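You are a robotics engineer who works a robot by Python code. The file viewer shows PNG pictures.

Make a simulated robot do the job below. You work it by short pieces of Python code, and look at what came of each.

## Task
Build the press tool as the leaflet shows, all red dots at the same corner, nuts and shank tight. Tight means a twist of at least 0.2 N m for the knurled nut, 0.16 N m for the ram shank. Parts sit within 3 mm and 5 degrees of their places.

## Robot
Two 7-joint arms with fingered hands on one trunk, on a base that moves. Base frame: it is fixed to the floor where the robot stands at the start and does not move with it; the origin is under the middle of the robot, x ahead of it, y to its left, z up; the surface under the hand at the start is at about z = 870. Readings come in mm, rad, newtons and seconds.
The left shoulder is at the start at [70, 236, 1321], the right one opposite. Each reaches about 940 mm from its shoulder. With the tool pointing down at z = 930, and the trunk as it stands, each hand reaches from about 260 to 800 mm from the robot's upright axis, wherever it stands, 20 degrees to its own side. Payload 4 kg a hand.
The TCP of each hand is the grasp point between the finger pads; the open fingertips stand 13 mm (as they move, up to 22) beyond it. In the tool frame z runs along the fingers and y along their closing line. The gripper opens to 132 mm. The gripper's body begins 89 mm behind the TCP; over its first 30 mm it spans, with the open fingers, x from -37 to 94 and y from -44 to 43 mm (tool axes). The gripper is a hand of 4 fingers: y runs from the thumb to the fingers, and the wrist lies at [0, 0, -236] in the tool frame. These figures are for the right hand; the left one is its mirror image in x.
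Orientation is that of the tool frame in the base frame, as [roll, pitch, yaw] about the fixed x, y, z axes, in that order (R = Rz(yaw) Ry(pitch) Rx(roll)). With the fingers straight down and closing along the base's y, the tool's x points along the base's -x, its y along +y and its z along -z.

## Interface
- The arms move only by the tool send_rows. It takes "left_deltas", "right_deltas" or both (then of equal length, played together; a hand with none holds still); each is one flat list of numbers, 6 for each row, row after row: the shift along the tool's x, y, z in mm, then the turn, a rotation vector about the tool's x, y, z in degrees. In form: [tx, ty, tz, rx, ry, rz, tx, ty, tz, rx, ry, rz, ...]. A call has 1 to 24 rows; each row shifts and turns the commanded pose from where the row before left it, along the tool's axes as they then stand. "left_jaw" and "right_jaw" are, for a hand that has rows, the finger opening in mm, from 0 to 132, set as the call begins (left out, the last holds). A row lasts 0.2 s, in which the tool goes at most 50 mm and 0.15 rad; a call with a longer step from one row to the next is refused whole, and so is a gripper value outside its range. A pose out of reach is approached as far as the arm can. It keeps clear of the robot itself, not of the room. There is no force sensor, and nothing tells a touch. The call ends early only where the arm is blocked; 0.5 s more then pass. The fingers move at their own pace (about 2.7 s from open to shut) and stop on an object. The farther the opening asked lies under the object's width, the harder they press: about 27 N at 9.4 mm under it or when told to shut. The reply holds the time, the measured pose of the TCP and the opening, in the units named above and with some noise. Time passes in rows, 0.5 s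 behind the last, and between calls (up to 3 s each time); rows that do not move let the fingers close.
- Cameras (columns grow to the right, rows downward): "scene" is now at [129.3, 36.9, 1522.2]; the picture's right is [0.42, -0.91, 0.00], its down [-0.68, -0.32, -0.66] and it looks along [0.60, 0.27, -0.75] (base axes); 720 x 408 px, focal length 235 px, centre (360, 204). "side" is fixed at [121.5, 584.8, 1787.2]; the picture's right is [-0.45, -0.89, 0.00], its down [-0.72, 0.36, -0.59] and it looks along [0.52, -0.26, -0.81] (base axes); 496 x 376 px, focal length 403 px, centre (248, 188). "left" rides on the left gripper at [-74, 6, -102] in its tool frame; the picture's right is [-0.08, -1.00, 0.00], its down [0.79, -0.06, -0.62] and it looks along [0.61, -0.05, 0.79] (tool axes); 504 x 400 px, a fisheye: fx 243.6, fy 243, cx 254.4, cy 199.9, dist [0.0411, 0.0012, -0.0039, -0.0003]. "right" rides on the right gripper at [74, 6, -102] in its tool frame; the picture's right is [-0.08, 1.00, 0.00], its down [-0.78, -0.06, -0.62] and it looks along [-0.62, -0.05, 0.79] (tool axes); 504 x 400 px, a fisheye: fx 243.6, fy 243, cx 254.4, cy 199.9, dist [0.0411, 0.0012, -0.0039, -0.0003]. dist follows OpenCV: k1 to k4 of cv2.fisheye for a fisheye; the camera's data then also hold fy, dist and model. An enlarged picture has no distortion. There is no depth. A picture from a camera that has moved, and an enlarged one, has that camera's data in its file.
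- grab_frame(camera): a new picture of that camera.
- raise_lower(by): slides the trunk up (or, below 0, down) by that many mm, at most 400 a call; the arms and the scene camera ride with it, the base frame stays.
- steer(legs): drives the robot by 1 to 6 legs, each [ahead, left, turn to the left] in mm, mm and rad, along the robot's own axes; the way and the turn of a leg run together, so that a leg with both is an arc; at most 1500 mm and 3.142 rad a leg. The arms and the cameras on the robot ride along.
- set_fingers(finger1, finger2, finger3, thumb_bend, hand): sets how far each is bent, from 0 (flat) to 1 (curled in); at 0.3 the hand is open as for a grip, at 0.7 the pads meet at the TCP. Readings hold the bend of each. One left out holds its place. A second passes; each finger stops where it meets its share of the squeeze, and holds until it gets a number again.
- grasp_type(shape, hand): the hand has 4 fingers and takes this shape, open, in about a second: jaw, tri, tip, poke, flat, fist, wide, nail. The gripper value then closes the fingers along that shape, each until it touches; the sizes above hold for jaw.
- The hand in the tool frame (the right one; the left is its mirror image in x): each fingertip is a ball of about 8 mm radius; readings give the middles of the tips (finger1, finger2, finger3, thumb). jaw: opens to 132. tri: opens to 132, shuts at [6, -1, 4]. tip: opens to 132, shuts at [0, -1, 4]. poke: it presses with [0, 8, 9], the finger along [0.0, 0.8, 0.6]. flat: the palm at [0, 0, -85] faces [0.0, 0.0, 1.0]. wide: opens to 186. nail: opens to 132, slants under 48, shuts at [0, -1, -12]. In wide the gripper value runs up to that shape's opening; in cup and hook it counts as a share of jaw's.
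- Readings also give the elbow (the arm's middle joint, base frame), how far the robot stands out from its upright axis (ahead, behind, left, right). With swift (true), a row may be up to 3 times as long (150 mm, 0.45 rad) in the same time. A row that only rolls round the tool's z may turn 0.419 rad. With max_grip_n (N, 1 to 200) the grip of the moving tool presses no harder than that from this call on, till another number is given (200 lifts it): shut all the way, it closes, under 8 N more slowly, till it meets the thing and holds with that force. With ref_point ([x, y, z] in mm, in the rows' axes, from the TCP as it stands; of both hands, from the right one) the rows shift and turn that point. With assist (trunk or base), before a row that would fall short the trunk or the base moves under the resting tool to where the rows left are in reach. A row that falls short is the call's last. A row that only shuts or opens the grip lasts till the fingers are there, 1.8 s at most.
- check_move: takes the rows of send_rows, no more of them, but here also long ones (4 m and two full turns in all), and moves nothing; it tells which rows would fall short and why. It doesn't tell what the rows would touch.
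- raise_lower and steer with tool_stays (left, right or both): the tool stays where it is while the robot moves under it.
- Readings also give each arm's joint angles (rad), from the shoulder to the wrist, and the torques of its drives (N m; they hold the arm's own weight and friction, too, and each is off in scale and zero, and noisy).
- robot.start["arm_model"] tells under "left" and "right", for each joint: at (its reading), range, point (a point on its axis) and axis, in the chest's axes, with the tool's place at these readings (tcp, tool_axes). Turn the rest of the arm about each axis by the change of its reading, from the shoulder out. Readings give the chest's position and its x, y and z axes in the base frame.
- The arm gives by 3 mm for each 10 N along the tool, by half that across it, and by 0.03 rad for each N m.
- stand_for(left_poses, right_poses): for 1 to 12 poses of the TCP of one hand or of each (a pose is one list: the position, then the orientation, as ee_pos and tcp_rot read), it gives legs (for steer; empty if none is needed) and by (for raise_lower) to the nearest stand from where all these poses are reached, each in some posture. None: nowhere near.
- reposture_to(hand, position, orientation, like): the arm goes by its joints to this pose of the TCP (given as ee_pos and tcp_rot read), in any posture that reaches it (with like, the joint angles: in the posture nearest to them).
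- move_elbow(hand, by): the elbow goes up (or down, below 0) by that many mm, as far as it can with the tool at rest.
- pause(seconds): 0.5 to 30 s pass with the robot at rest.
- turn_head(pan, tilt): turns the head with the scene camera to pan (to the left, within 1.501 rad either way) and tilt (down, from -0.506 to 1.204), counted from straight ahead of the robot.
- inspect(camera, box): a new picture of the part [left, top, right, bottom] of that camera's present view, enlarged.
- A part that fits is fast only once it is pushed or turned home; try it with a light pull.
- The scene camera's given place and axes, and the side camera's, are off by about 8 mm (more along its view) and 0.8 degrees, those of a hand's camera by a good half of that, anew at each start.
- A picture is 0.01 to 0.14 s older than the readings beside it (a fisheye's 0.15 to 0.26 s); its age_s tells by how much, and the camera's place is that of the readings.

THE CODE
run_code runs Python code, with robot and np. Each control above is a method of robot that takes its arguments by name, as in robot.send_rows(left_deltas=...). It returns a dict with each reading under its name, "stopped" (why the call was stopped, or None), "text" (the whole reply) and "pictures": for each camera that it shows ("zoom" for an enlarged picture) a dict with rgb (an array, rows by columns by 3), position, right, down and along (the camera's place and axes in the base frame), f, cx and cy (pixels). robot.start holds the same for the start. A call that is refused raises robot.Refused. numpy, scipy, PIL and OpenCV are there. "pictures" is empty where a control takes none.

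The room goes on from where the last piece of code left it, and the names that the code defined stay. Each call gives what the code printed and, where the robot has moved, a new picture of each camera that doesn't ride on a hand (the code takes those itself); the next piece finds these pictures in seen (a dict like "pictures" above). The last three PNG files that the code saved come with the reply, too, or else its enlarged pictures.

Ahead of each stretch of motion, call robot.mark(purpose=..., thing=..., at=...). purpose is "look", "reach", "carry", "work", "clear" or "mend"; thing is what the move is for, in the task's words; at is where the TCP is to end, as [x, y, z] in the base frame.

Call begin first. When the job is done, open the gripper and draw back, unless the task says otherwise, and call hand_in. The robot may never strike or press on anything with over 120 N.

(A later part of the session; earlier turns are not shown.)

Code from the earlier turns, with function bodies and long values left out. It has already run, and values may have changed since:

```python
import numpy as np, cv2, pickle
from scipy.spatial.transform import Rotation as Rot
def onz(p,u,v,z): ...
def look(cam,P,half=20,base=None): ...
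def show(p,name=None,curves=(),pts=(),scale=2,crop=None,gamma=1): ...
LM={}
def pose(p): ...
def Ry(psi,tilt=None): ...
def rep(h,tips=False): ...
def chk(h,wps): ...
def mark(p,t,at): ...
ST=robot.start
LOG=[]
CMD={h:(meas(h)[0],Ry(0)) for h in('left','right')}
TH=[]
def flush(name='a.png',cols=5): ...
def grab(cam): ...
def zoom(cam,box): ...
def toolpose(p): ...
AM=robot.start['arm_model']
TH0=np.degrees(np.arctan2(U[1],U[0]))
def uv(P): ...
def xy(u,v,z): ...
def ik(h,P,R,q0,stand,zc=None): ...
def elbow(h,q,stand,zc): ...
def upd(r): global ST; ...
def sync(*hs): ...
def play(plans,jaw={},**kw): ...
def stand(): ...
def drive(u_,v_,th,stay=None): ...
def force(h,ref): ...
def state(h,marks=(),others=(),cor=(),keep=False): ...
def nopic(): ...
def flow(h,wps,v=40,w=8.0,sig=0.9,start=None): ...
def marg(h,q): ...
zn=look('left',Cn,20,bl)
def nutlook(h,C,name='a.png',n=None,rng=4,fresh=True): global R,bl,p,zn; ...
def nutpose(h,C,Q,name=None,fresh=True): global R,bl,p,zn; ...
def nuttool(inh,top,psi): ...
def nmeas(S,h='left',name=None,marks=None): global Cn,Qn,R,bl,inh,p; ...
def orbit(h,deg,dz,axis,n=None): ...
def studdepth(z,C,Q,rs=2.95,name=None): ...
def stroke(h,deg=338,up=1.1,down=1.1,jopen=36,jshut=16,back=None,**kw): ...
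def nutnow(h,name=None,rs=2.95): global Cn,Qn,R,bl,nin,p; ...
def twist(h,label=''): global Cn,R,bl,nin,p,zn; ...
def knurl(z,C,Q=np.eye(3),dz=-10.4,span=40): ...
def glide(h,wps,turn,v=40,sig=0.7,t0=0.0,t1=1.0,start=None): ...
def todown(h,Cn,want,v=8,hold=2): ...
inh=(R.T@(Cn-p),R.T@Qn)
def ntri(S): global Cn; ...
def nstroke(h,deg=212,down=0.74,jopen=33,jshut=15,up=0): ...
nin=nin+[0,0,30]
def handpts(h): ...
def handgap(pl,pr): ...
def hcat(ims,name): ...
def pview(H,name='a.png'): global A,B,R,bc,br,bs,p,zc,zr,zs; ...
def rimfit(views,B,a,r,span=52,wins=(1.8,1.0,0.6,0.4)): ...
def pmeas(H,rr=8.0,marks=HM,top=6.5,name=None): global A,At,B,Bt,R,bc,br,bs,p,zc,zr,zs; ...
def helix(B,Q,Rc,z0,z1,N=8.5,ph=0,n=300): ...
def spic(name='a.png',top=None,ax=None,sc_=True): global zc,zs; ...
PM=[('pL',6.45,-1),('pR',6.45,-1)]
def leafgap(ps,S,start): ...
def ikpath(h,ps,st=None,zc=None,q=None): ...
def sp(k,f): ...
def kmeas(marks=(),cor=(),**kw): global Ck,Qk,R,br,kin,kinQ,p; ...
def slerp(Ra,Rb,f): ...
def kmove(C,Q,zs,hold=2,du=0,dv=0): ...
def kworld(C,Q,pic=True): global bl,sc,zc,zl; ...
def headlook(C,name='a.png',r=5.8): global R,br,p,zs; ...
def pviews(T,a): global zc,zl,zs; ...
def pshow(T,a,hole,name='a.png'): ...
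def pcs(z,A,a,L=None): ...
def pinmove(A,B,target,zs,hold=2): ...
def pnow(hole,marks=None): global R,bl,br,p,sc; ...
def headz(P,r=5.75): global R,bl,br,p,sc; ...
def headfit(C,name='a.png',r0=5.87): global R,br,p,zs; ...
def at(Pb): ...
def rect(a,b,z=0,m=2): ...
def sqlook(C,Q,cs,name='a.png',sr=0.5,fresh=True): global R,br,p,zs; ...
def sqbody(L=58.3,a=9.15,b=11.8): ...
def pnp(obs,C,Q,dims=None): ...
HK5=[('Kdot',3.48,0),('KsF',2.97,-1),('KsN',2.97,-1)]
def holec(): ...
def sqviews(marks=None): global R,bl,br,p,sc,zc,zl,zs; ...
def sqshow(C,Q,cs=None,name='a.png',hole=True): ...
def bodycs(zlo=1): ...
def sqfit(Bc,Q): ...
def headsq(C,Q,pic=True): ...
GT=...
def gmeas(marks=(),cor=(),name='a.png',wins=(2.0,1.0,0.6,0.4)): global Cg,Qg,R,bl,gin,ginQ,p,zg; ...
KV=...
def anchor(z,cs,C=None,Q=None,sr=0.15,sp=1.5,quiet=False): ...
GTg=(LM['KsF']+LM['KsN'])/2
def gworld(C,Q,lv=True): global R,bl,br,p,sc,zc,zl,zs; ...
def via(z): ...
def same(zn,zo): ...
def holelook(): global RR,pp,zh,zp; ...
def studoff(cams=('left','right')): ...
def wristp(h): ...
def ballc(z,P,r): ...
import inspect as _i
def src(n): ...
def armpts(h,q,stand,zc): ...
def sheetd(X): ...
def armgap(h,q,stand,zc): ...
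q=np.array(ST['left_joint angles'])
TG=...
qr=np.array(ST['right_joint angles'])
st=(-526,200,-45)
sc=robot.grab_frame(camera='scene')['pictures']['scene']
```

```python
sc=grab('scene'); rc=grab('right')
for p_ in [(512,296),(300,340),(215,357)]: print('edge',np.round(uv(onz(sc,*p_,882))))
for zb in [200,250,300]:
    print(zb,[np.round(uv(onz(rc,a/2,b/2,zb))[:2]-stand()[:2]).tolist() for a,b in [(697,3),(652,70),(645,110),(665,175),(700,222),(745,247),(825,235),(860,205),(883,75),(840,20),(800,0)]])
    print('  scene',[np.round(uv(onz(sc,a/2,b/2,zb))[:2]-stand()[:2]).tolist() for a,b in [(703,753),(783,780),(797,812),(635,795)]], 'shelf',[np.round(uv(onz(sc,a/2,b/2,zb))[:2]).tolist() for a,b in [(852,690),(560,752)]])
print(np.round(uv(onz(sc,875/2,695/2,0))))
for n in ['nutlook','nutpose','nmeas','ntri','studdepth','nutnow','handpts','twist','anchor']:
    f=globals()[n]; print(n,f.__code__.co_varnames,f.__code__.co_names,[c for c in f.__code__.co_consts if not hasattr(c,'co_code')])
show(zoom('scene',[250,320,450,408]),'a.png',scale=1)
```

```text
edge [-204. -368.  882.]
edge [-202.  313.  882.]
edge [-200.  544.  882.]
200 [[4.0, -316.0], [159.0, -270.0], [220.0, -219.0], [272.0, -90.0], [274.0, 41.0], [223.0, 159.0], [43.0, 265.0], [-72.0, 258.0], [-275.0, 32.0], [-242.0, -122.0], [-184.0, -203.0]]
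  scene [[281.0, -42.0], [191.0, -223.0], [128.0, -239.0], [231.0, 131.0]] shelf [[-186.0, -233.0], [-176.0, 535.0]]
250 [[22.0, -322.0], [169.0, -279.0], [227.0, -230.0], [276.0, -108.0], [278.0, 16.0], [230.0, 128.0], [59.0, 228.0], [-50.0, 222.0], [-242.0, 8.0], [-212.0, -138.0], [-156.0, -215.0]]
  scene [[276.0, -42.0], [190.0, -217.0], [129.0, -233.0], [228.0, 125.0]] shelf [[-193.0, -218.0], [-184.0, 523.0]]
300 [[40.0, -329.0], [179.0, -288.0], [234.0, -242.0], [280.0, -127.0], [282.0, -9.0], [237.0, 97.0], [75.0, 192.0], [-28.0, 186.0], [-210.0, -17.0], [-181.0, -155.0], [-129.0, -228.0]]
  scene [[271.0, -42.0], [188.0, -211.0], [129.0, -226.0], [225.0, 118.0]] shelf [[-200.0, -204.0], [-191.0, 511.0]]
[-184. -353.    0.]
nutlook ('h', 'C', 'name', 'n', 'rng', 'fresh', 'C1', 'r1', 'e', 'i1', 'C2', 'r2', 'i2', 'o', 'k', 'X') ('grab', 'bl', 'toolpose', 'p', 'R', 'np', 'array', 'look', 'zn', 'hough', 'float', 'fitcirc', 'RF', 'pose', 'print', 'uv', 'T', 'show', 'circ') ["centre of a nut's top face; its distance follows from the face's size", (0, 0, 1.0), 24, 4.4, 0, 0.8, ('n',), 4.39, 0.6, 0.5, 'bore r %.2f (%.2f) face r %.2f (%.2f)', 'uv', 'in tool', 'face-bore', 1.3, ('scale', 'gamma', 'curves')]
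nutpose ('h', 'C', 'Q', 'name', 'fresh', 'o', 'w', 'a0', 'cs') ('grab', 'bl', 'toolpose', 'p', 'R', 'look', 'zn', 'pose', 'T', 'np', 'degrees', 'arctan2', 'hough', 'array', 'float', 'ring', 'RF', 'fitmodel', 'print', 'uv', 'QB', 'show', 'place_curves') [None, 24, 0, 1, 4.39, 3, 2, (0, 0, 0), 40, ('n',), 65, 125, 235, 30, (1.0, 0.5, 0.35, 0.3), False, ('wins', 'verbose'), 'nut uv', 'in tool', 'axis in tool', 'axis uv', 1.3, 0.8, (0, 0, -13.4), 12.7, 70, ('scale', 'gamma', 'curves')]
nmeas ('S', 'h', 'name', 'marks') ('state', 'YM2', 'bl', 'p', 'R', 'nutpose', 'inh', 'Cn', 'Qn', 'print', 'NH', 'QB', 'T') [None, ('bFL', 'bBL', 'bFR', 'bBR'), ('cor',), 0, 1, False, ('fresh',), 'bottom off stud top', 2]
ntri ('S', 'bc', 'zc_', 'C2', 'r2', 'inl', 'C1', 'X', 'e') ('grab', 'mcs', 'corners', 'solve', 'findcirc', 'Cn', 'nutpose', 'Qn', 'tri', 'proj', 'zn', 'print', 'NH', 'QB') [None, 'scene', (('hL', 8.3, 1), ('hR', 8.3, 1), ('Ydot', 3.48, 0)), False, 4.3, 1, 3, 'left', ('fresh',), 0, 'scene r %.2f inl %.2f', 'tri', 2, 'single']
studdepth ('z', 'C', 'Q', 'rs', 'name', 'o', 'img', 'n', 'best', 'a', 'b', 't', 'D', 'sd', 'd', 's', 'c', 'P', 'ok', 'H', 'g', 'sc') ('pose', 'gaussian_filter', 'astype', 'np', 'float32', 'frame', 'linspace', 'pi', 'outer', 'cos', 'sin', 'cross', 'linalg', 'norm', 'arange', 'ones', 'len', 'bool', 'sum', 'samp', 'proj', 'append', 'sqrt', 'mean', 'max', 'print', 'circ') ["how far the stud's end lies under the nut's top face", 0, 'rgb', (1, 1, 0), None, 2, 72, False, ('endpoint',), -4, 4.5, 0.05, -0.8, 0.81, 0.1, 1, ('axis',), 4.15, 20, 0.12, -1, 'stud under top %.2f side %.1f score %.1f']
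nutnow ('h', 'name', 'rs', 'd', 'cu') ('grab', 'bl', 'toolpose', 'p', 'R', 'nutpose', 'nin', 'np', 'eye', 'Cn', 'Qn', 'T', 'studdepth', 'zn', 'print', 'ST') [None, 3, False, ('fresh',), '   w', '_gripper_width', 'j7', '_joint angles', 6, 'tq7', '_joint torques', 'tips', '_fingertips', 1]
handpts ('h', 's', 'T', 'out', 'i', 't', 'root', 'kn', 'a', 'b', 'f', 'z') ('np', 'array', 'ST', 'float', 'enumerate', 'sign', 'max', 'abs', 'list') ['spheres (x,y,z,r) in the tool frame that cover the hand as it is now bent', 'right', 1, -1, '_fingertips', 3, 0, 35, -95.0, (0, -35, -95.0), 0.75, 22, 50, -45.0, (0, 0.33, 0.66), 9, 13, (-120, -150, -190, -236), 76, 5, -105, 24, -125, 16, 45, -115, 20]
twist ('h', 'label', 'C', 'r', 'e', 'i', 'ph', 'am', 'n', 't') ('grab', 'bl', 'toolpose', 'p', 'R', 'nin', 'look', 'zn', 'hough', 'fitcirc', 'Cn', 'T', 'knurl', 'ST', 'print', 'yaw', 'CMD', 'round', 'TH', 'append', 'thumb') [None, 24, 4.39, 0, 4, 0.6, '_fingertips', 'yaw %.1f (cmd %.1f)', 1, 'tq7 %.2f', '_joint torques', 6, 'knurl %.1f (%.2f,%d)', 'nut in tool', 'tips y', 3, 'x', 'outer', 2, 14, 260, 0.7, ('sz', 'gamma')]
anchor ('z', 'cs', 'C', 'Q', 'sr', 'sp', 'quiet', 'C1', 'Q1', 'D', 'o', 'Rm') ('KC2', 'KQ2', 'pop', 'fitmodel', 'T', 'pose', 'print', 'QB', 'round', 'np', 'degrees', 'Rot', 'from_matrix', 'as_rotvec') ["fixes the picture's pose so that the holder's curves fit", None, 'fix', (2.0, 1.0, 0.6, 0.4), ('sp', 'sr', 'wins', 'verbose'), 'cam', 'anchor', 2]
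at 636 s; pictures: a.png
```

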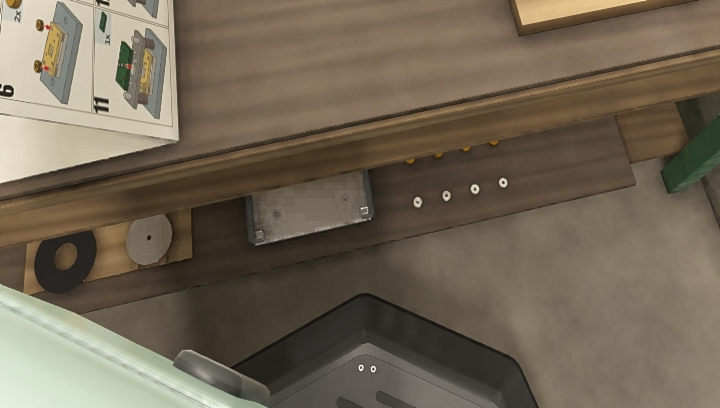

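```python
h='left'
c,Rc=CMD[h]
mark('clear','green top plate',c+[0,0,65])
ps=[(c,Rc)]+[(c+[0,0,z_],Rc) for z_ in (4,18,40,58,66)]
play({h:ps},{h:76})
rep(h)
zl=look('left',xy(0,0,996),70); zr=look('right',xy(0,0,990),75)
a=show(zl,None,scale=1); 
show(zl,'a.png',scale=1.5); show(zr,'b.png',scale=1.5)
```

```text
left t 638.8 pos [ 645.7   84.2 1059.4] yaw 108.38 tilt [ 0.45 -0.43] | meas-cmd [-0.46 -0.74  1.18] [ 0.05 -0.16  0.07] | w 74.6 q [ 1.76  0.2  -2.13  1.46 -1.07  0.23  0.23]
at 639 s; pictures: scene, side, a.png, b.png
```

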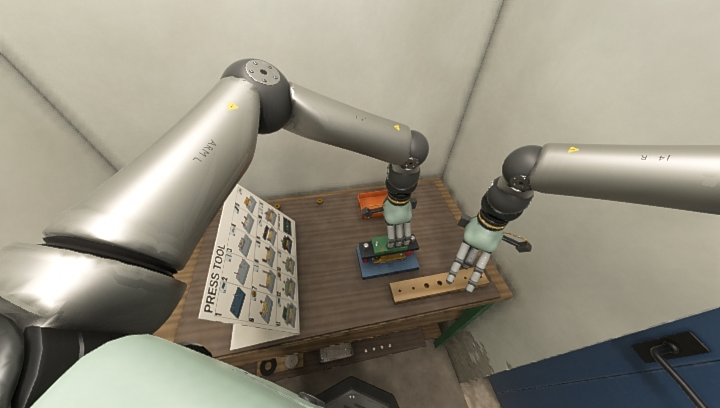

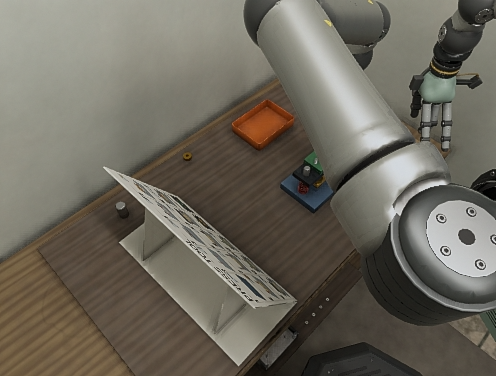

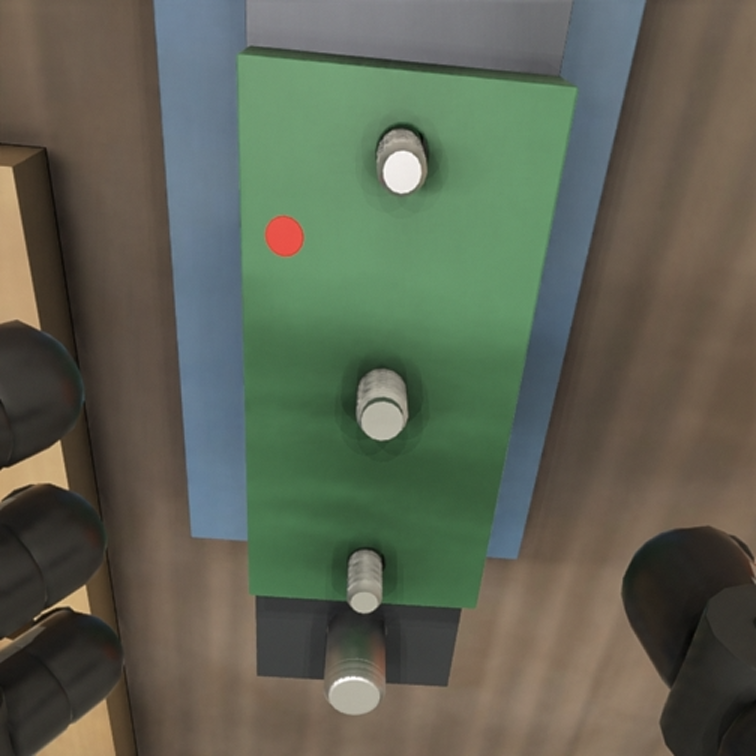

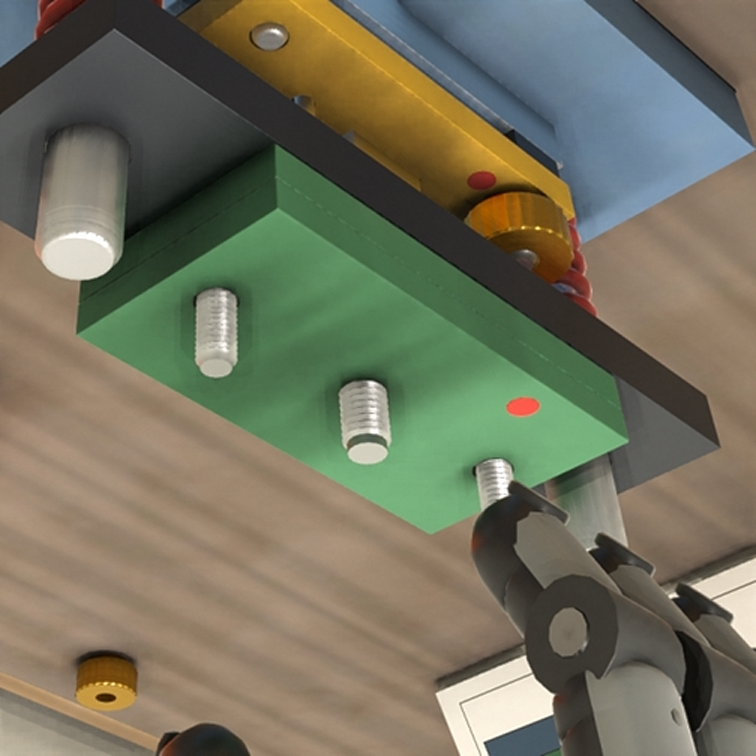

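```python
print(PM,HK5); print({k:np.round(uv(v),1).tolist() for k,v in LM.items() if k in ('KsF','KsN','pL','pR','N1','N4','Kdot','Ydot','hL','hR')}); print(list(LM.keys()))
print('GT',GT); print('GTg',np.round(uv(GTg),2)); print(KV.keys())
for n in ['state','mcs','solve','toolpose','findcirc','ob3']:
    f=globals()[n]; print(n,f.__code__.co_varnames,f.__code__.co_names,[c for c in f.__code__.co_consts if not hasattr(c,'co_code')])
print(nin, inh if 'inh' in globals() else None)
nopic()
```

```text
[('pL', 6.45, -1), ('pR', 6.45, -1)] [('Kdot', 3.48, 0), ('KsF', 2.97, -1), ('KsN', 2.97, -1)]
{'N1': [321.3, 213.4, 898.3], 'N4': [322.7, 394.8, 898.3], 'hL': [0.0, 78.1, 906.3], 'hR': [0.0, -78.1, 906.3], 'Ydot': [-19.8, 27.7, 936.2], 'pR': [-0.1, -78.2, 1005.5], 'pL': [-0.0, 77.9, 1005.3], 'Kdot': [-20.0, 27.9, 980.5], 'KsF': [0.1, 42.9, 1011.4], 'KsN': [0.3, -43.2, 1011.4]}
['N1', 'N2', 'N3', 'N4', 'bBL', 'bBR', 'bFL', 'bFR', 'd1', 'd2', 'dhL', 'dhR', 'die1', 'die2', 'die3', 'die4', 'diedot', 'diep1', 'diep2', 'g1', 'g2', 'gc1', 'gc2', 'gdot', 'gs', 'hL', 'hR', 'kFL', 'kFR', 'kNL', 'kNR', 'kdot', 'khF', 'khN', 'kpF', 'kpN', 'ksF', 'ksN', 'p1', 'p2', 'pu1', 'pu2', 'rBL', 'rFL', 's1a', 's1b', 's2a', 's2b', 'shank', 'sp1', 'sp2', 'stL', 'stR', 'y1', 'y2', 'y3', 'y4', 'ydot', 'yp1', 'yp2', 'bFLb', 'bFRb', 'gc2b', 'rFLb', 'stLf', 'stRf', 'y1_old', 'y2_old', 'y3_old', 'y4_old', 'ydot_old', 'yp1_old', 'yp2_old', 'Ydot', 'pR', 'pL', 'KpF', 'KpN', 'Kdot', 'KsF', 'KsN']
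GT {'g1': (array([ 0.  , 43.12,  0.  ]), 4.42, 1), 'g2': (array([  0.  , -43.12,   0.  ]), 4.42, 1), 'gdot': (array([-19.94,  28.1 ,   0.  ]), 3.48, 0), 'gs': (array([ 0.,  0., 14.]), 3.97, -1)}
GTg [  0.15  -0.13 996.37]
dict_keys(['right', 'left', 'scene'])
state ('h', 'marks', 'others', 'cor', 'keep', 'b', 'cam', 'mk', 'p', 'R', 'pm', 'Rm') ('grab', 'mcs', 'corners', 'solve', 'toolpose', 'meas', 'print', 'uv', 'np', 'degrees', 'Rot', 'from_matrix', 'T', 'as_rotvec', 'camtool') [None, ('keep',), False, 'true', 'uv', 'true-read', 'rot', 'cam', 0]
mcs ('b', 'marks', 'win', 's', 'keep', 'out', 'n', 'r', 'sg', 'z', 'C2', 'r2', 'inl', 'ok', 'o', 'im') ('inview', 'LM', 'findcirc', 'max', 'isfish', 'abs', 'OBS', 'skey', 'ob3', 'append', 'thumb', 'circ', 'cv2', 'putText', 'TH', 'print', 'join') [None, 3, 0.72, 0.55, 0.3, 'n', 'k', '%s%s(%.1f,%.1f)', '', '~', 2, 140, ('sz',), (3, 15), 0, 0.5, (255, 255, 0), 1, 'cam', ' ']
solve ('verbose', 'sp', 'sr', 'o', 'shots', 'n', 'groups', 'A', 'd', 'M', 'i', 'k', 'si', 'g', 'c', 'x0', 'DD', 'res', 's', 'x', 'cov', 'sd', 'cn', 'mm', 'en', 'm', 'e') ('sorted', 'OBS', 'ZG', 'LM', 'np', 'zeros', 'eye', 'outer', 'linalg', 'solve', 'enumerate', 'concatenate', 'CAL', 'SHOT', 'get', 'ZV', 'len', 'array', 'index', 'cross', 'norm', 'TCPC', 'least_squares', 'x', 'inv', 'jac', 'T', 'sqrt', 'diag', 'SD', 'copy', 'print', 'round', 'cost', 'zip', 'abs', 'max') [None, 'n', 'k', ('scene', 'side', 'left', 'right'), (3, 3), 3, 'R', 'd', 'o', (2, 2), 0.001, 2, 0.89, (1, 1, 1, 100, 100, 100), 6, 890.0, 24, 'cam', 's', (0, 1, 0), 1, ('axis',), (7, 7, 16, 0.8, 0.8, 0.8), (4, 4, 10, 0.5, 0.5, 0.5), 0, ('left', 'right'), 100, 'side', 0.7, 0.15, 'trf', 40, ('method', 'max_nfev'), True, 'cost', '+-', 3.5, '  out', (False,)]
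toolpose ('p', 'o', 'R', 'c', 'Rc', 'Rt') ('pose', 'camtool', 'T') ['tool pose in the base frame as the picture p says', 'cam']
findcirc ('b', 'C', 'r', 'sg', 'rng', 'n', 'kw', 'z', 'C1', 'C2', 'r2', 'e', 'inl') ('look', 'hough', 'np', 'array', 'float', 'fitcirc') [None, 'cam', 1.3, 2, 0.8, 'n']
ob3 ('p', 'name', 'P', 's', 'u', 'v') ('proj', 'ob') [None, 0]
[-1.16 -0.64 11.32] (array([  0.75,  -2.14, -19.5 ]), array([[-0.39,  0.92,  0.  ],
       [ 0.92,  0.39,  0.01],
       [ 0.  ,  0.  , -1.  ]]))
at 639 s; pictures: n.png
```

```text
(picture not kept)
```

```python
LM['Gs']=GTg+np.array([0,0,14.]); LM['Gdot']=xy(0.15-19.94,-0.13+28.1,996.4)
GM=[('Gs',3.97,-1),('Gdot',3.48,0),('KsF',2.97,-1),('KsN',2.97,-1),('pL',6.45,-1),('pR',6.45,-1)]
TH.clear()
p,R=state('left',GM,others=(('right',GM),))
flush('a.png',cols=6)
print({k:np.round(uv(LM[k]),2).tolist() for k,_,_ in GM})
```

```text
left Gs(0.5,0.7) Gdot(0.3,0.6) KsF(0.1,0.5) KsN(0.2,0.3) pL(-0.1,0.5) pR(0.5,0.1)
right Gs(1.3,-0.5) Gdot(1.2,-0.6) ~KsF(-4.0,3.2) KsN(1.1,-0.6) ~pL(-1.8,3.3) pR(1.3,-1.0)
true [ 645.62   83.64 1058.97] uv [  -1.98   -0.26 1058.97] true-read [-0.08 -0.56 -0.43] rot [ 0.07  0.13 -0.  ] cam [-69.06   2.89 -94.15]
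Traceback (most recent call last):
  File "code325", line 4, in <module>
    p,R=state('left',GM,others=(('right',GM),))
    ^^^
ValueError: too many values to unpack (expected 2)
at 639 s; pictures: 2837_zoom.png, 2838_zoom.png, 2839_zoom.png
```

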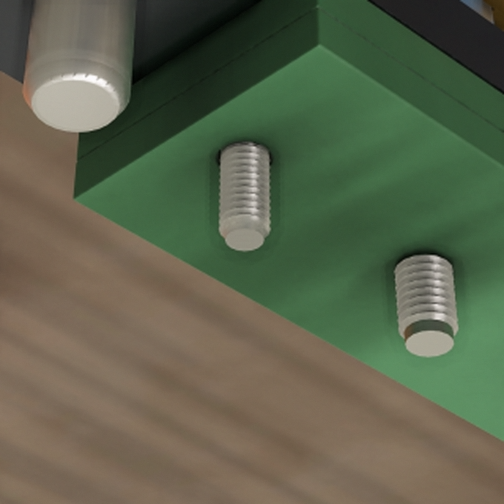

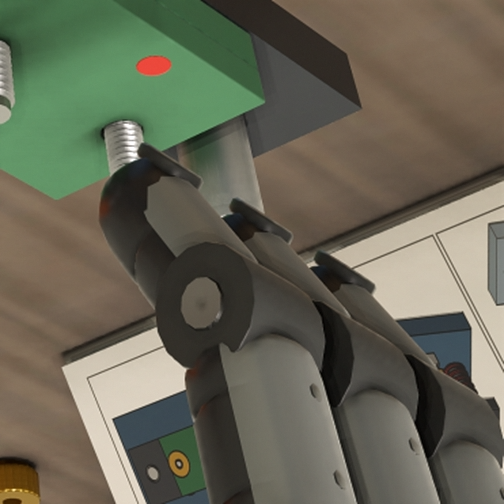

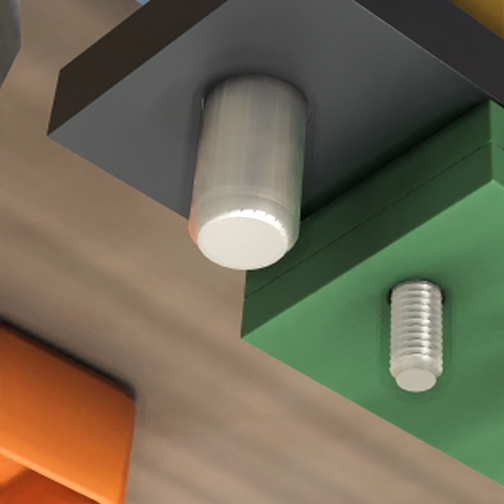

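```python
flush('a.png',cols=6)
print({k:np.round(uv(LM[k]),2).tolist() for k,_,_ in GM})
# check trunk/base plan with the left hand where it is now
for zc in (1446,1335):
    qq,e=ik('left',*CMD['left'],np.array(ST['left_joint angles']),(-526,205,-47),zc); print(zc,np.round(qq,2),e,np.round(elbow('left',qq,(-526,205,-47),zc)))
    qq,e=ik('right',*CMD['right'],np.array(ST['right_joint angles']),(-526,205,-47),zc); print(zc,np.round(qq,2),e,np.round(elbow('right',qq,(-526,205,-47),zc)))
print(robot.stand_for(left_poses=[list(map(float,np.r_[P,Rot.from_matrix(Q).as_euler('xyz')])) for P,Q in [TG['N1'],TG['N4'],(xy(292,457,906),Ry(TH0+28)),TG['aF'],TG['aN'],TG['a0']]])['text'])
```

```text
Traceback (most recent call last):
  File "code326", line 1, in <module>
    flush('a.png',cols=6)
    ~~~~~^^^^^^^^^^^^^^^^
ValueError: max() iterable argument is empty
at 639 s; pictures: none, as the robot has not moved
```

```python
print({k:np.round(uv(LM[k]),2).tolist() for k,_,_ in GM})
for zc in (1446,1335):
    qq,e=ik('left',*CMD['left'],np.array(ST['left_joint angles']),(-526,205,-47),zc); print(zc,np.round(qq,2),e,np.round(elbow('left',qq,(-526,205,-47),zc)))
    qq,e=ik('right',*CMD['right'],np.array(ST['right_joint angles']),(-526,205,-47),zc); print(zc,np.round(qq,2),e,np.round(elbow('right',qq,(-526,205,-47),zc)))
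print(robot.stand_for(left_poses=[list(map(float,np.r_[P,Rot.from_matrix(Q).as_euler('xyz')])) for P,Q in [TG['N1'],TG['N4'],(xy(292,457,906),Ry(TH0+28)),TG['aF'],TG['aN'],TG['a0']]])['text'])
nopic()
```

```text
{'Gs': [0.54, 0.1, 1010.31], 'Gdot': [-19.52, 28.11, 996.37], 'KsF': [0.06, 42.94, 1011.45], 'KsN': [0.27, -43.15, 1011.4], 'pL': [-0.05, 77.89, 1005.35], 'pR': [-0.01, -78.26, 1005.44]}
1446 [ 1.85  0.68 -2.22  1.82 -1.07  0.09  0.34] 0.00048029279032936136 [  29.  247. 1506.]
1446 [ 1.84 -0.06 -2.17  1.37 -1.02  0.38 -0.23] 0.0005748471851940939 [-388. -221. 1520.]
1335 [ 2.06  0.73 -2.14  1.89 -1.25  0.27  0.36] 0.00048258869720362653 [  19.  274. 1450.]
1335 [ 2.04 -0.03 -2.08  1.42 -1.12  0.54 -0.24] 0.0006455887982551984 [-411. -212. 1477.]
legs: [[0.0, 0.0, -0.524]]
by: -300.0
at 639 s; pictures: scene, side, n.png
```

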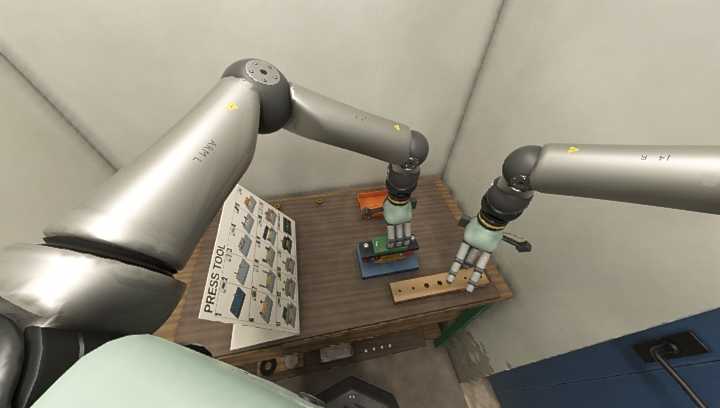

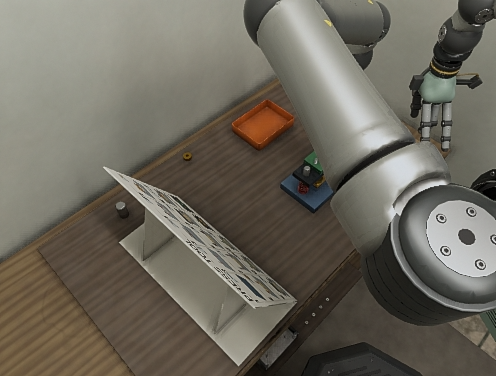

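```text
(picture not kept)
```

```python
PATH=[((0,0,1058),90),((60,90,1045),120),((200,180,985),160),((321,213,930),180),((321,213,879),180),((321,213,930),180),((200,150,1000),160),((60,70,1030),140),((0,43,1030),120),((0,43,991),120),((0,43,1030),120),((100,130,1020),130),((300,270,960),140),((330,385,930),150),((322,395,879),152),((330,380,930),150),((300,260,970),140),((120,60,1020),130),((0,-43,1030),120),((0,-43,991),120),((0,-43,1040),100),((150,120,1030),60),((310,330,1000),28),((295,457,980),28),((292,457,906),28),((295,457,950),28),((310,330,980),28),((150,130,1040),60),((0,0,1060),100),((0,0,1015),100)]
def scan(st,zc,verbose=False):
    qq=np.array(ST['left_joint angles']); worst=[]
    for P,ps_ in PATH:
        qq,e=ik('left',xy(*P),Ry(TH0+ps_),qq,st,zc); m=marg('left',qq); worst.append((m[[0,1,2,4,5,6]].min(),qq[3],e,armgap('left',qq,st,zc).min()))
        if verbose: print(P,ps_,np.round(qq,2),round(e,1),armgap('left',qq,st,zc))
    w=np.array(worst); q2,e=ik('right',*CMD['right'],np.array(ST['right_joint angles']),st,zc)
    print(st,zc,'marg %.2f@%d q4 %.2f e %.1f gap %.0f'%(w[:,0].min(),w[:,0].argmin(),w[:,1].min(),w[:,2].max(),w[:,3].min()),'| R %.2f q4 %.2f'%(marg('right',q2).min(),q2[3]),np.round(elbow('right',q2,st,zc)))
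for zc in (1290,1330):
    for st in [(-526,205,-47),(-526,226,-50),(-526,226,-55),(-526,226,-60),(-526,260,-55),(-526,260,-60),(-515,226,-50)]:
        scan(st,zc)
nopic()
```

```text
(-526, 205, -47) 1290 marg 0.02@12 q4 0.62 e 0.0 gap 18 | R 0.31 q4 1.41 [-419. -203. 1458.]
(-526, 226, -50) 1290 marg 0.02@27 q4 0.65 e 0.0 gap 18 | R 0.30 q4 1.31 [-424. -170. 1455.]
(-526, 226, -55) 1290 marg 0.02@1 q4 0.64 e 12.9 gap 18 | R 0.17 q4 1.19 [-427. -143. 1449.]
(-526, 226, -60) 1290 marg 0.02@1 q4 0.28 e 25.9 gap 18 | R 0.03 q4 1.06 [-429. -116. 1439.]
(-526, 260, -55) 1290 marg 0.02@23 q4 0.69 e 11.5 gap 18 | R 0.17 q4 1.12 [-426. -112. 1445.]
(-526, 260, -60) 1290 marg 0.02@1 q4 0.47 e 25.9 gap 18 | R 0.02 q4 0.98 [-426.  -84. 1432.]
(-515, 226, -50) 1290 marg 0.02@23 q4 0.75 e 1.5 gap 18 | R 0.33 q4 1.36 [-422. -179. 1458.]
(-526, 205, -47) 1330 marg 0.02@13 q4 0.53 e 0.0 gap 18 | R 0.34 q4 1.42 [-412. -212. 1475.]
(-526, 226, -50) 1330 marg 0.02@13 q4 0.58 e 0.0 gap 18 | R 0.31 q4 1.32 [-417. -180. 1473.]
(-526, 226, -55) 1330 marg 0.02@22 q4 0.68 e 0.0 gap 18 | R 0.17 q4 1.21 [-422. -153. 1468.]
(-526, 226, -60) 1330 marg 0.02@11 q4 0.60 e 8.9 gap 18 | R 0.04 q4 1.07 [-424. -127. 1456.]
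(-526, 260, -55) 1330 marg 0.02@22 q4 0.62 e 0.0 gap 18 | R 0.17 q4 1.13 [-422. -123. 1462.]
(-526, 260, -60) 1330 marg 0.02@23 q4 0.71 e 9.8 gap 18 | R 0.03 q4 0.98 [-422.  -96. 1449.]
(-515, 226, -50) 1330 marg 0.02@13 q4 0.68 e 0.0 gap 18 | R 0.34 q4 1.38 [-415. -188. 1475.]
at 639 s; pictures: n.png
```

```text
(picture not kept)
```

```python
mark('reach','knurled nut',xy(321.3,213.4,879))
drive(-520,222,-51,stay='both')
r=robot.raise_lower(by=1325-ST['chest position'][2],tool_stays='both'); upd(r); print(r['stopped'])
r=robot.grasp_type(shape='nail',hand='left'); upd(r); print(r['stopped'])
sync('left','right'); rep('left'); rep('right'); print(stand(),ST['chest position'],np.round(uv(ST['left_elbow'])),np.round(uv(ST['right_elbow'])))
print(chk('left',[(xy(150,150,1010),Ry(TH0+140)),(xy(321,213,930),Ry(TH0+180)),(xy(321,213,879),Ry(TH0+180))]))
nopic()
```

```text
stand [-521.88  221.99  -51.56] [('left', array([-0.6, -2.5, -0.7]), array([  44.,  246., 1505.])), ('right', array([-1.6,  0.6,  1.6]), array([-405., -199., 1516.]))]
None
None
left t 645.9 pos [ 645.3   81.4 1059.1] yaw 107.98 tilt [ 0.3  -0.18] | meas-cmd [0. 0. 0.] [0. 0. 0.] | w 131.8 q [ 2.11  0.79 -2.16  1.94 -1.27  0.27  0.4 ]
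right t 645.9 pos [ 574.1 -119.4 1086.9] yaw 67.18 tilt [-0.1  -0.24] | meas-cmd [0. 0. 0.] [0. 0. 0.] | w 36.3 q [ 2.04 -0.09 -2.06  1.34 -1.16  0.57 -0.32]
[-521.88  221.99  -51.56] [85.1, 132.6, 1323.8] [  34.  273. 1444.] [-421. -188. 1468.]
every row is in reach
left fingertips at the last pose, as now bent (base frame): [[895.0, 288.0, 887.0], [909.0, 318.0, 874.0], [939.0, 301.0, 887.0], [863.0, 458.0, 875.0]]
None
at 646 s; pictures: scene, side, n.png
```

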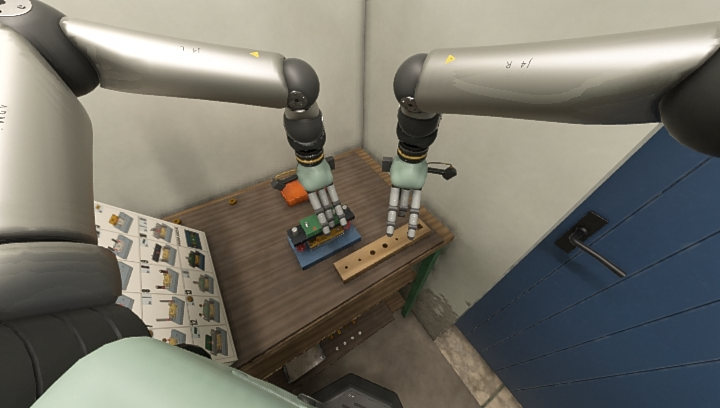

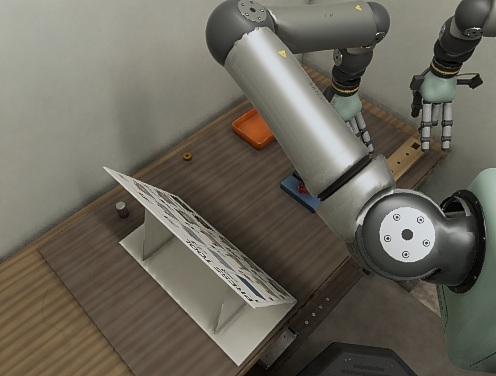

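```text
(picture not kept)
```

```python
print(len(LOG))
last=None
for i,r in enumerate(LOG):
    for hh in ('left','right'):
        if r.get(hh+'_shape')=='nail' and 15<r[hh+'_gripper_width']<40:
            T=np.array(r[hh+'_fingertips']); P=uv(r[hh+'_ee_pos'])
            if 200<r['time_s']<470 and (hh,round(r[hh+'_gripper_width']))!=last and abs(P[2]-915)<60 and hh=='left':
                print(i,hh,r['time_s'],np.round(P,1),'w',r[hh+'_gripper_width'],'mid',T[1],'th',T[3],'spare',T[0][1:],T[2][1:],'tq',r[hh+'_joint torques'][6]); last=(hh,round(r[hh+'_gripper_width']))
nopic()
```

```text
300
119 left 247.4 [169.2 140.2 908. ] w 37.1 mid [ -0.3  26.4 -11.2] th [  0.2 -29.4 -12.6] spare [100.6 -11.6] [101.8 -11.4] tq 0.0
121 left 251.6 [162.  141.  881.6] w 17.8 mid [ -0.2  14.8 -11.7] th [  0.3 -21.  -12.3] spare [96.1 -6.3] [96.2 -5.9] tq -0.02
126 left 260.6 [-16.3  40.  934.8] w 17.1 mid [ -0.2  14.8 -11.7] th [  0.3 -21.  -12.3] spare [91.1 -2.9] [91.7 -2.8] tq 0.02
127 left 262.7 [-18.9  41.6 936.1] w 18.2 mid [ -0.2  14.8 -11.7] th [  0.4 -21.2 -13.1] spare [91.1 -2.9] [91.7 -2.8] tq -0.04
129 left 268.7 [-16.1  46.2 934. ] w 36.0 mid [  1.   25.9 -11.2] th [  0.2 -27.6 -12.8] spare [98.  -7.9] [102.6 -13.4] tq 0.01
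151 left 335.9 [-17.5  42.8 955.8] w 38.5 mid [ -0.3  27.1 -11.5] th [  0.  -28.7 -12.7] spare [101.7 -12.6] [100.3  -9.1] tq 0.01
154 left 341.4 [-18.3  42.8 932.7] w 16.8 mid [ -0.9  15.5 -11. ] th [  0.5 -19.3 -13.1] spare [79.1  3.5] [84.2  1.9] tq 0.0
157 left 343.2 [-18.7  38.6 933.2] w 16.1 mid [  0.9  15.4 -11.4] th [ -0.2 -19.1 -13.3] spare [79.1  3.5] [84.2  1.9] tq -0.08
158 left 345.3 [-16.1  43.6 932. ] w 33.2 mid [  0.3  23.9 -10.9] th [  0.5 -26.  -12. ] spare [102.1 -12.1] [101.5 -10.1] tq -0.03
159 left 347.7 [-18.5  42.  931.1] w 17.9 mid [ -0.8  16.7 -12.4] th [  0.5 -18.7 -12.8] spare [75.9  3.5] [83.1  1.7] tq 0.1
160 left 348.4 [-18.1  43.9 931.9] w 17.2 mid [ -0.8  16.7 -12.4] th [  0.1 -18.1 -13.3] spare [75.9  3.5] [82.3  2. ] tq 0.08
164 left 352.8 [-17.5  42.  955.6] w 38.4 mid [ -0.3  27.2 -10.7] th [  0.3 -28.8 -11.8] spare [102.2 -11.9] [102.1 -11.9] tq -0.01
167 left 360.2 [212.2 274.3 880.3] w 17.7 mid [ -0.5  14.9 -11.1] th [  0.4 -21.8 -13.1] spare [96.4 -6.9] [96.9 -6.6] tq 0.06
171 left 369.8 [ 19.8 -43.8 936.7] w 17.4 mid [ -0.5  14.9 -11.1] th [  0.  -21.  -12.1] spare [89.  -1.9] [91.8 -2.2] tq 0.06
172 left 372.5 [ 16.  -40.5 934.1] w 17.9 mid [ -0.5  14.9 -11.1] th [  0.  -21.  -12.1] spare [89.  -1.9] [91.8 -2.2] tq 0.04
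173 left 376.4 [ 16.5 -43.7 935.7] w 33.2 mid [  0.5  23.4 -10.8] th [ -0.7 -26.9 -13. ] spare [101.7 -11.9] [101.9 -12.2] tq 0.0
174 left 380.3 [ 16.9 -43.4 935.1] w 17.1 mid [ -0.1  14.1 -12. ] th [  0.1 -17.3 -14. ] spare [79.5  2.2] [85.2  1.7] tq -0.13
175 left 384.4 [ 16.5 -43.7 936.5] w 32.6 mid [  0.   24.6 -11.2] th [ -0.4 -26.1 -12.5] spare [100.2  -9.2] [103.5 -11.7] tq -0.03
176 left 388.3 [ 17.  -42.4 934.5] w 16.6 mid [ -0.7  13.6 -11.7] th [  0.  -17.  -13.9] spare [78.9  2.7] [78.8  3.8] tq -0.22
177 left 392.0 [ 17.2 -42.9 934.2] w 32.8 mid [ -0.1  23.9 -10.7] th [  0.7 -25.5 -11.9] spare [101.7 -10.1] [102.6 -12.2] tq 0.0
178 left 395.9 [ 15.4 -43.3 933.8] w 17.1 mid [  0.1  13.9 -12. ] th [  0.  -18.  -14.6] spare [79.1  3.3] [76.9  2.7] tq -0.07
179 left 399.6 [ 17.8 -43.2 933.2] w 32.1 mid [  0.2  24.  -10.3] th [  0.9 -25.5 -12.7] spare [102.4 -12.6] [101.6 -12.1] tq -0.06
180 left 403.5 [ 18.1 -42.  932.3] w 16.9 mid [ -0.7  14.1 -13. ] th [  0.1 -19.3 -14.4] spare [79.5  2.7] [83.5  2. ] tq -0.23
181 left 407.1 [ 17.3 -44.  934. ] w 32.8 mid [  0.   25.4 -11. ] th [  0.9 -25.7 -12.7] spare [101.8 -12.8] [103.5 -13. ] tq -0.03
182 left 411.0 [ 16.7 -43.2 931.9] w 15.2 mid [ -0.1  13.1 -12.3] th [  0.  -17.1 -14.7] spare [86.5  2. ] [84.2  0.8] tq 0.08
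183 left 415.0 [ 16.3 -43.7 933.3] w 32.9 mid [  0.5  23.6 -11.2] th [  0.  -25.1 -11.9] spare [102.7 -11.9] [102.4 -11.9] tq -0.03
184 left 418.3 [ 17.2 -41.7 932. ] w 17.1 mid [  0.   16.3 -12.1] th [ -0.4 -18.2 -13.1] spare [76.9  4.5] [82.3  1.9] tq -0.25
190 left 423.2 [ 17.6 -42.5 932.1] w 33.8 mid [  1.2  25.3 -10.8] th [  0.1 -26.1 -11.6] spare [103.3 -12.7] [101.7 -12.9] tq -0.01
196 left 431.2 [ 17.4 -43.9 963.2] w 36.2 mid [  0.3  26.2 -11. ] th [  0.9 -28.2 -12.6] spare [102.  -12.4] [100.1  -8.4] tq -0.02
at 646 s; pictures: n.png
```

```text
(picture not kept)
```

```python
h='left'
N1=LM['N1'].copy()
wps=[(xy(110,85,1045),Ry(TH0+108)),(xy(300,200,945),Ry(TH0+134)),(xy(321.3,213.4,915),Ry(TH0+136))]
ps=flow(h,wps,v=42,w=8); print(len(ps))
q_=ikpath(h,ps)
play({h:ps+ps[-1:]},{h:37},max_grip_n=200)
upd(robot.pause(seconds=0.5)); rep(h,True)
Cn=nutlook(h,N1,'a.png',rng=8)
```

```text
14
[(np.float64(0.0), 0.19, 5), (np.float64(0.0), 0.19, 5), (np.float64(0.0), 0.17, 5), (np.float64(0.0), 0.15, 5), (np.float64(0.0), 0.15, 5), (np.float64(0.0), 0.15, 5), (np.float64(0.0), 0.18, 5), (np.float64(0.0), 0.21, 3), (np.float64(0.0), 0.19, 3), (np.float64(0.0), 0.17, 3), (np.float64(0.0), 0.16, 3), (np.float64(0.0), 0.14, 3), (np.float64(0.0), 0.13, 3), (np.float64(0.0), 0.13, 3)]
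left t 650.5 pos [887.  388.1 916.2] yaw 154.16 tilt [-0.24  0.24] | meas-cmd [0.47 0.94 1.2 ] [-0.24  0.24  0.06] | w 37.9 q [ 1.57  0.94 -2.16  0.67 -1.18  0.46 -0.04]
  tips [[-23.3, 98.6, -8.2], [0.5, 26.7, -11.3], [22.6, 103.7, -13.2], [-0.1, -28.1, -12.2]] bend [0.05, 0.63, 0.01, 0.46]
bore r 4.41 (1.00) face r 12.39 (0.78) uv [320.58 215.39 899.7 ] in tool [-1.83  0.05 16.51] face-bore [-0.03 -0.07 -0.  ]
at 651 s; pictures: scene, side, a.png
```

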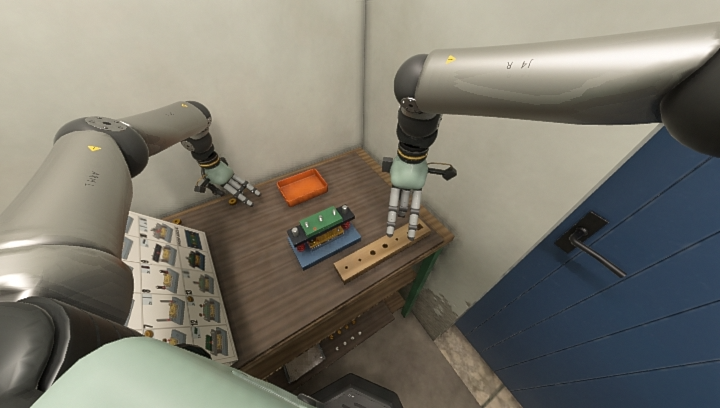

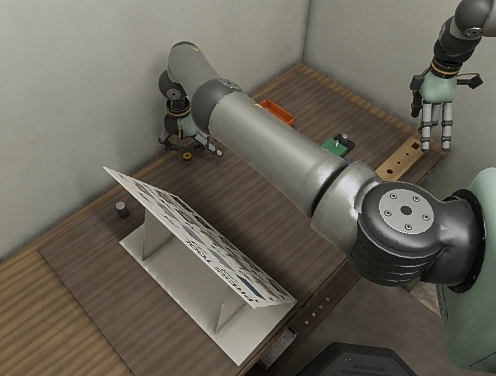

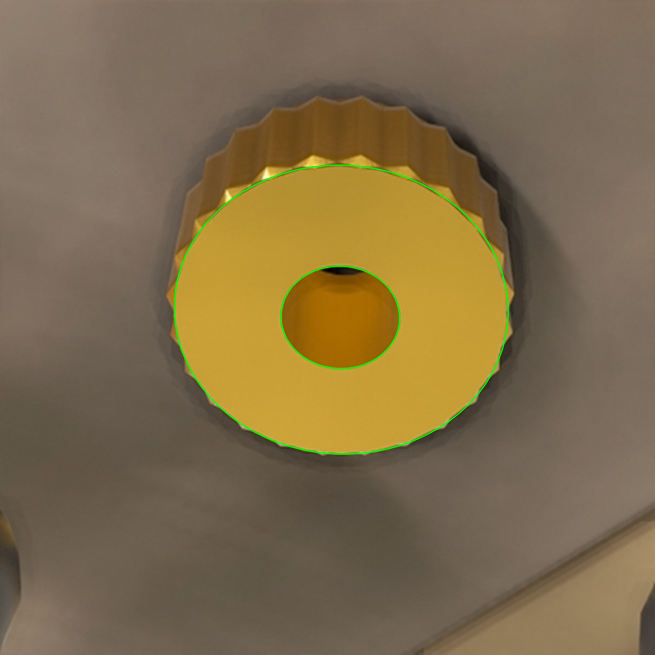

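```python
o=pose(zn)[0]; Cp=o+(Cn-o)*(898.3-o[2])/(Cn[2]-o[2]); Cn=(Cn+Cp)/2; print(np.round(uv(Cn),1))
ref=LOG[-1]
todown(h,Cn,(0.1,-1.2,-19.2))
upd(robot.pause(seconds=0.5)); rep(h,True); print(force(h,ref))
Cn=nutlook(h,Cn,'a.png',rng=4)
```

```text
[320.9 215.1 899. ]
left t 652.6 pos [885.3 387.3 879.3] yaw 154.33 tilt [-0.29  0.01] | meas-cmd [0.76 0.63 0.7 ] [-0.41  0.35  0.23] | w 37.8 q [ 1.47  0.92 -2.14  0.63 -1.1   0.47 -0.02]
left t 653.1 pos [885.6 386.8 879.3] yaw 154.33 tilt [-0.21 -0.09] | meas-cmd [1.06 0.13 0.7 ] [-0.33  0.25  0.23] | w 37.8 q [ 1.48  0.92 -2.14  0.63 -1.1   0.47 -0.02]
  tips [[-23.0, 99.6, -10.3], [0.5, 26.7, -11.3], [22.6, 103.7, -13.2], [-0.1, -28.1, -12.2]] bend [0.02, 0.63, 0.01, 0.46]
[-0.39  1.49  1.07]
bore r 4.36 (1.00) face r 12.17 (0.88) uv [321.12 213.99 898.58] in tool [  0.17  -0.96 -19.29] face-bore [-0.01  0.   -0.  ]
at 653 s; pictures: scene, side, a.png
```

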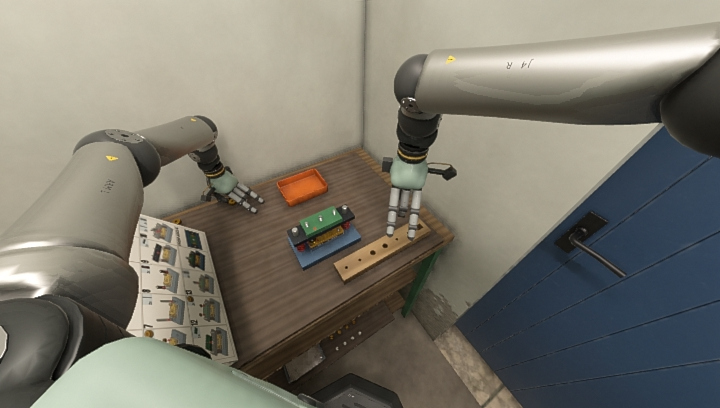

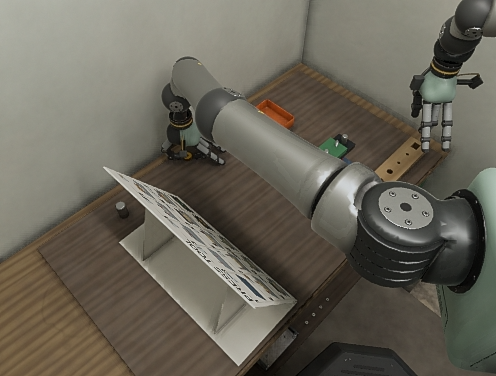

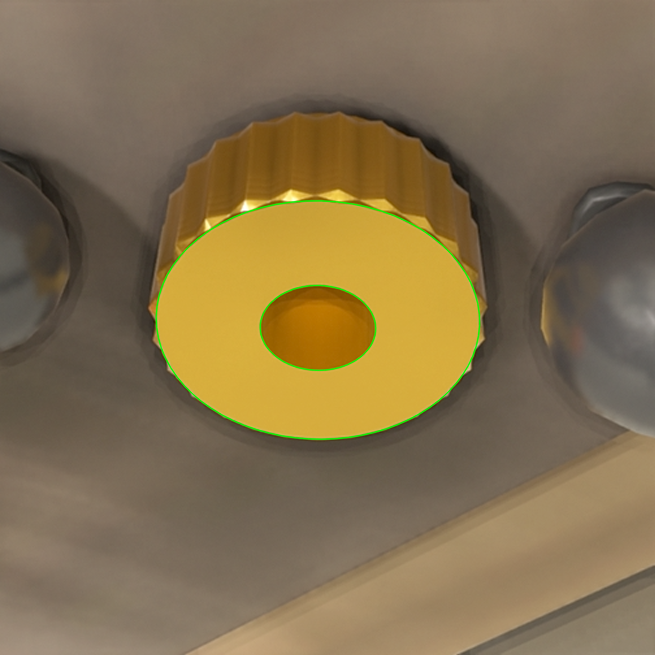

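```python
c,Rc=CMD[h]
play({h:[(c,Rc)]*8},{h:0},max_grip_n=5); rep(h,True)
mark('carry','knurled nut',xy(0,43,997))
play({h:[(c+[0,0,z_],Rc) for z_ in (6,14,22,30)]}); rep(h,True)
b=grab(h); p,R=toolpose(b); bl=b
Cn,Qn=nutpose(h,p+R@np.array([0.2,-2.5,-19.0]),np.eye(3),'a.png')
inh=(R.T@(Cn-p),R.T@Qn)
```

```text
left t 655.5 pos [883.5 384.3 881.8] yaw 154.10 tilt [-0.96  0.21] | meas-cmd [-1.04 -2.37  3.2 ] [-1.08  0.55 -0.  ] | w 18.4 q [ 1.47  0.92 -2.14  0.62 -1.1   0.49 -0.03]
  tips [[-23.1, 95.0, -5.9], [-0.6, 16.4, -11.7], [23.0, 95.9, -5.9], [0.3, -21.8, -12.0]] bend [0.08, 0.71, 0.08, 0.51]
left t 656.8 pos [884.5 387.  909.2] yaw 154.10 tilt [ 0.26 -0.19] | meas-cmd [-0.04  0.33  0.6 ] [0.14 0.15 0.01] | w 18.5 q [ 1.56  0.96 -2.13  0.72 -1.17  0.41 -0.03]
  tips [[-22.7, 95.1, -4.5], [-0.1, 16.3, -10.4], [23.6, 90.4, -2.3], [0.3, -21.8, -12.0]] bend [0.09, 0.71, 0.12, 0.51]
nut uv [320.38 215.25 927.74] in tool [ -0.21  -1.81 -18.53] axis in tool [-0.27  1.57] axis uv [-1.42 -1.21]
at 657 s; pictures: scene, side, a.png
```

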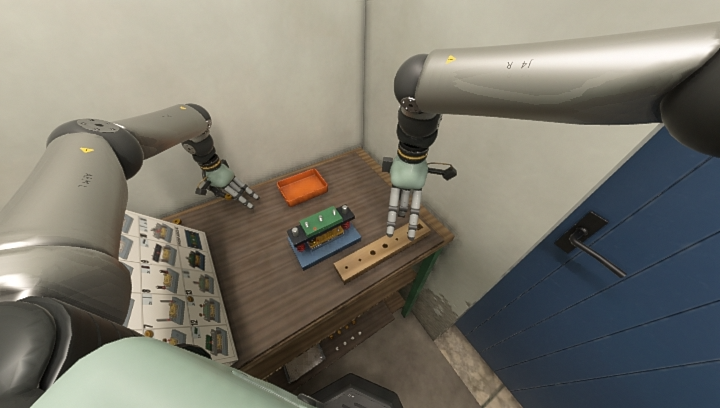

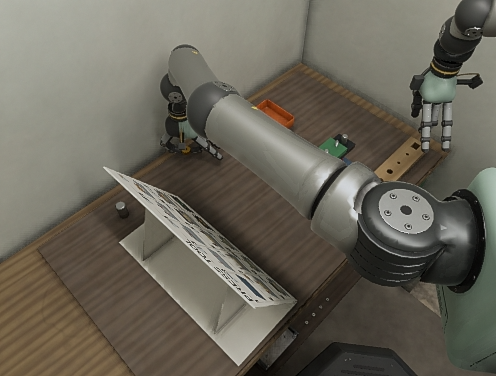

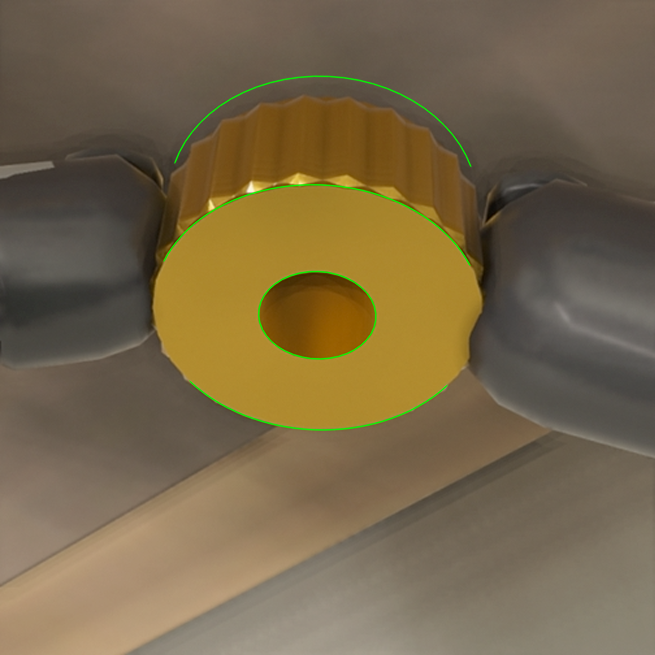

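```python
S=LM['KsF']
pt,Rt=nuttool(inh,S+np.array([0,0,13.3+6]),134); print(np.round(uv(pt),1))
wps=[(xy(290,195,965),Ry(TH0+136)),(xy(130,115,1032),Rt),(xy(25,52,1030),Rt),(pt,Rt,14)]
ps=flow(h,wps,v=36,w=8); print(len(ps),[np.round(uv(a)).tolist() for a,_ in ps])
play({h:ps+ps[-1:]})
upd(robot.pause(seconds=0.5)); rep(h,True)
GF=[('Gs',3.97,-1),('Gdot',3.48,0),('KsN',2.97,-1),('pL',6.45,-1),('pR',6.45,-1)]
nmeas(S,h,'a.png',GF)
show(look('right',S+[0,0,10],45),'b.png',scale=1.5); show(look('left',S,60),'c.png',scale=1.5)
```

```text
[  -1.5   41.2 1012.3]
16 [[317.0, 212.0, 912.0], [309.0, 207.0, 927.0], [293.0, 198.0, 951.0], [269.0, 185.0, 972.0], [240.0, 170.0, 986.0], [210.0, 155.0, 998.0], [180.0, 140.0, 1011.0], [150.0, 125.0, 1023.0], [120.0, 108.0, 1030.0], [89.0, 90.0, 1031.0], [59.0, 72.0, 1031.0], [33.0, 57.0, 1028.0], [16.0, 48.0, 1023.0], [5.0, 44.0, 1017.0], [-0.0, 42.0, 1013.0], [-2.0, 41.0, 1012.0]]
left t 661.0 pos [ 633.2  124.1 1013.6] yaw 152.11 tilt [-1.49  1.18] | meas-cmd [0.04 0.86 1.33] [-0.23  0.2   0.  ] | w 18.5 q [ 1.98  0.97 -2.09  2.03 -1.29  0.14  1.11]
  tips [[-22.2, 94.0, -5.0], [-0.1, 16.3, -10.4], [23.6, 90.4, -2.3], [0.3, -21.8, -12.0]] bend [0.09, 0.71, 0.12, 0.51]
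left ~Gs(0.2,0.7) Gdot(-0.1,1.0) KsN(0.1,0.5) ~pL(0.3,0.9) ~pR(0.1,0.5)
left bFL(0.1,1.2) ~bBL(-1.8,2.0) bFR(-0.1,0.5) ~bBR(2.1,-0.8)
true [ 633.34  123.09 1013.25] uv [  -1.4    41.05 1013.25] true-read [ 0.14 -1.01 -0.35] rot [ 0.17 -0.03 -0.09] cam [-69.02   2.94 -94.15]
nut uv [   0.24   42.68 1031.86] in tool [ -0.16  -1.76 -18.67] axis in tool [-0.05  1.34] axis uv [0.5 0. ]
bottom off stud top [ 0.06 -0.26  7.11]
at 661 s; pictures: scene, side, a.png, b.png, c.png
```

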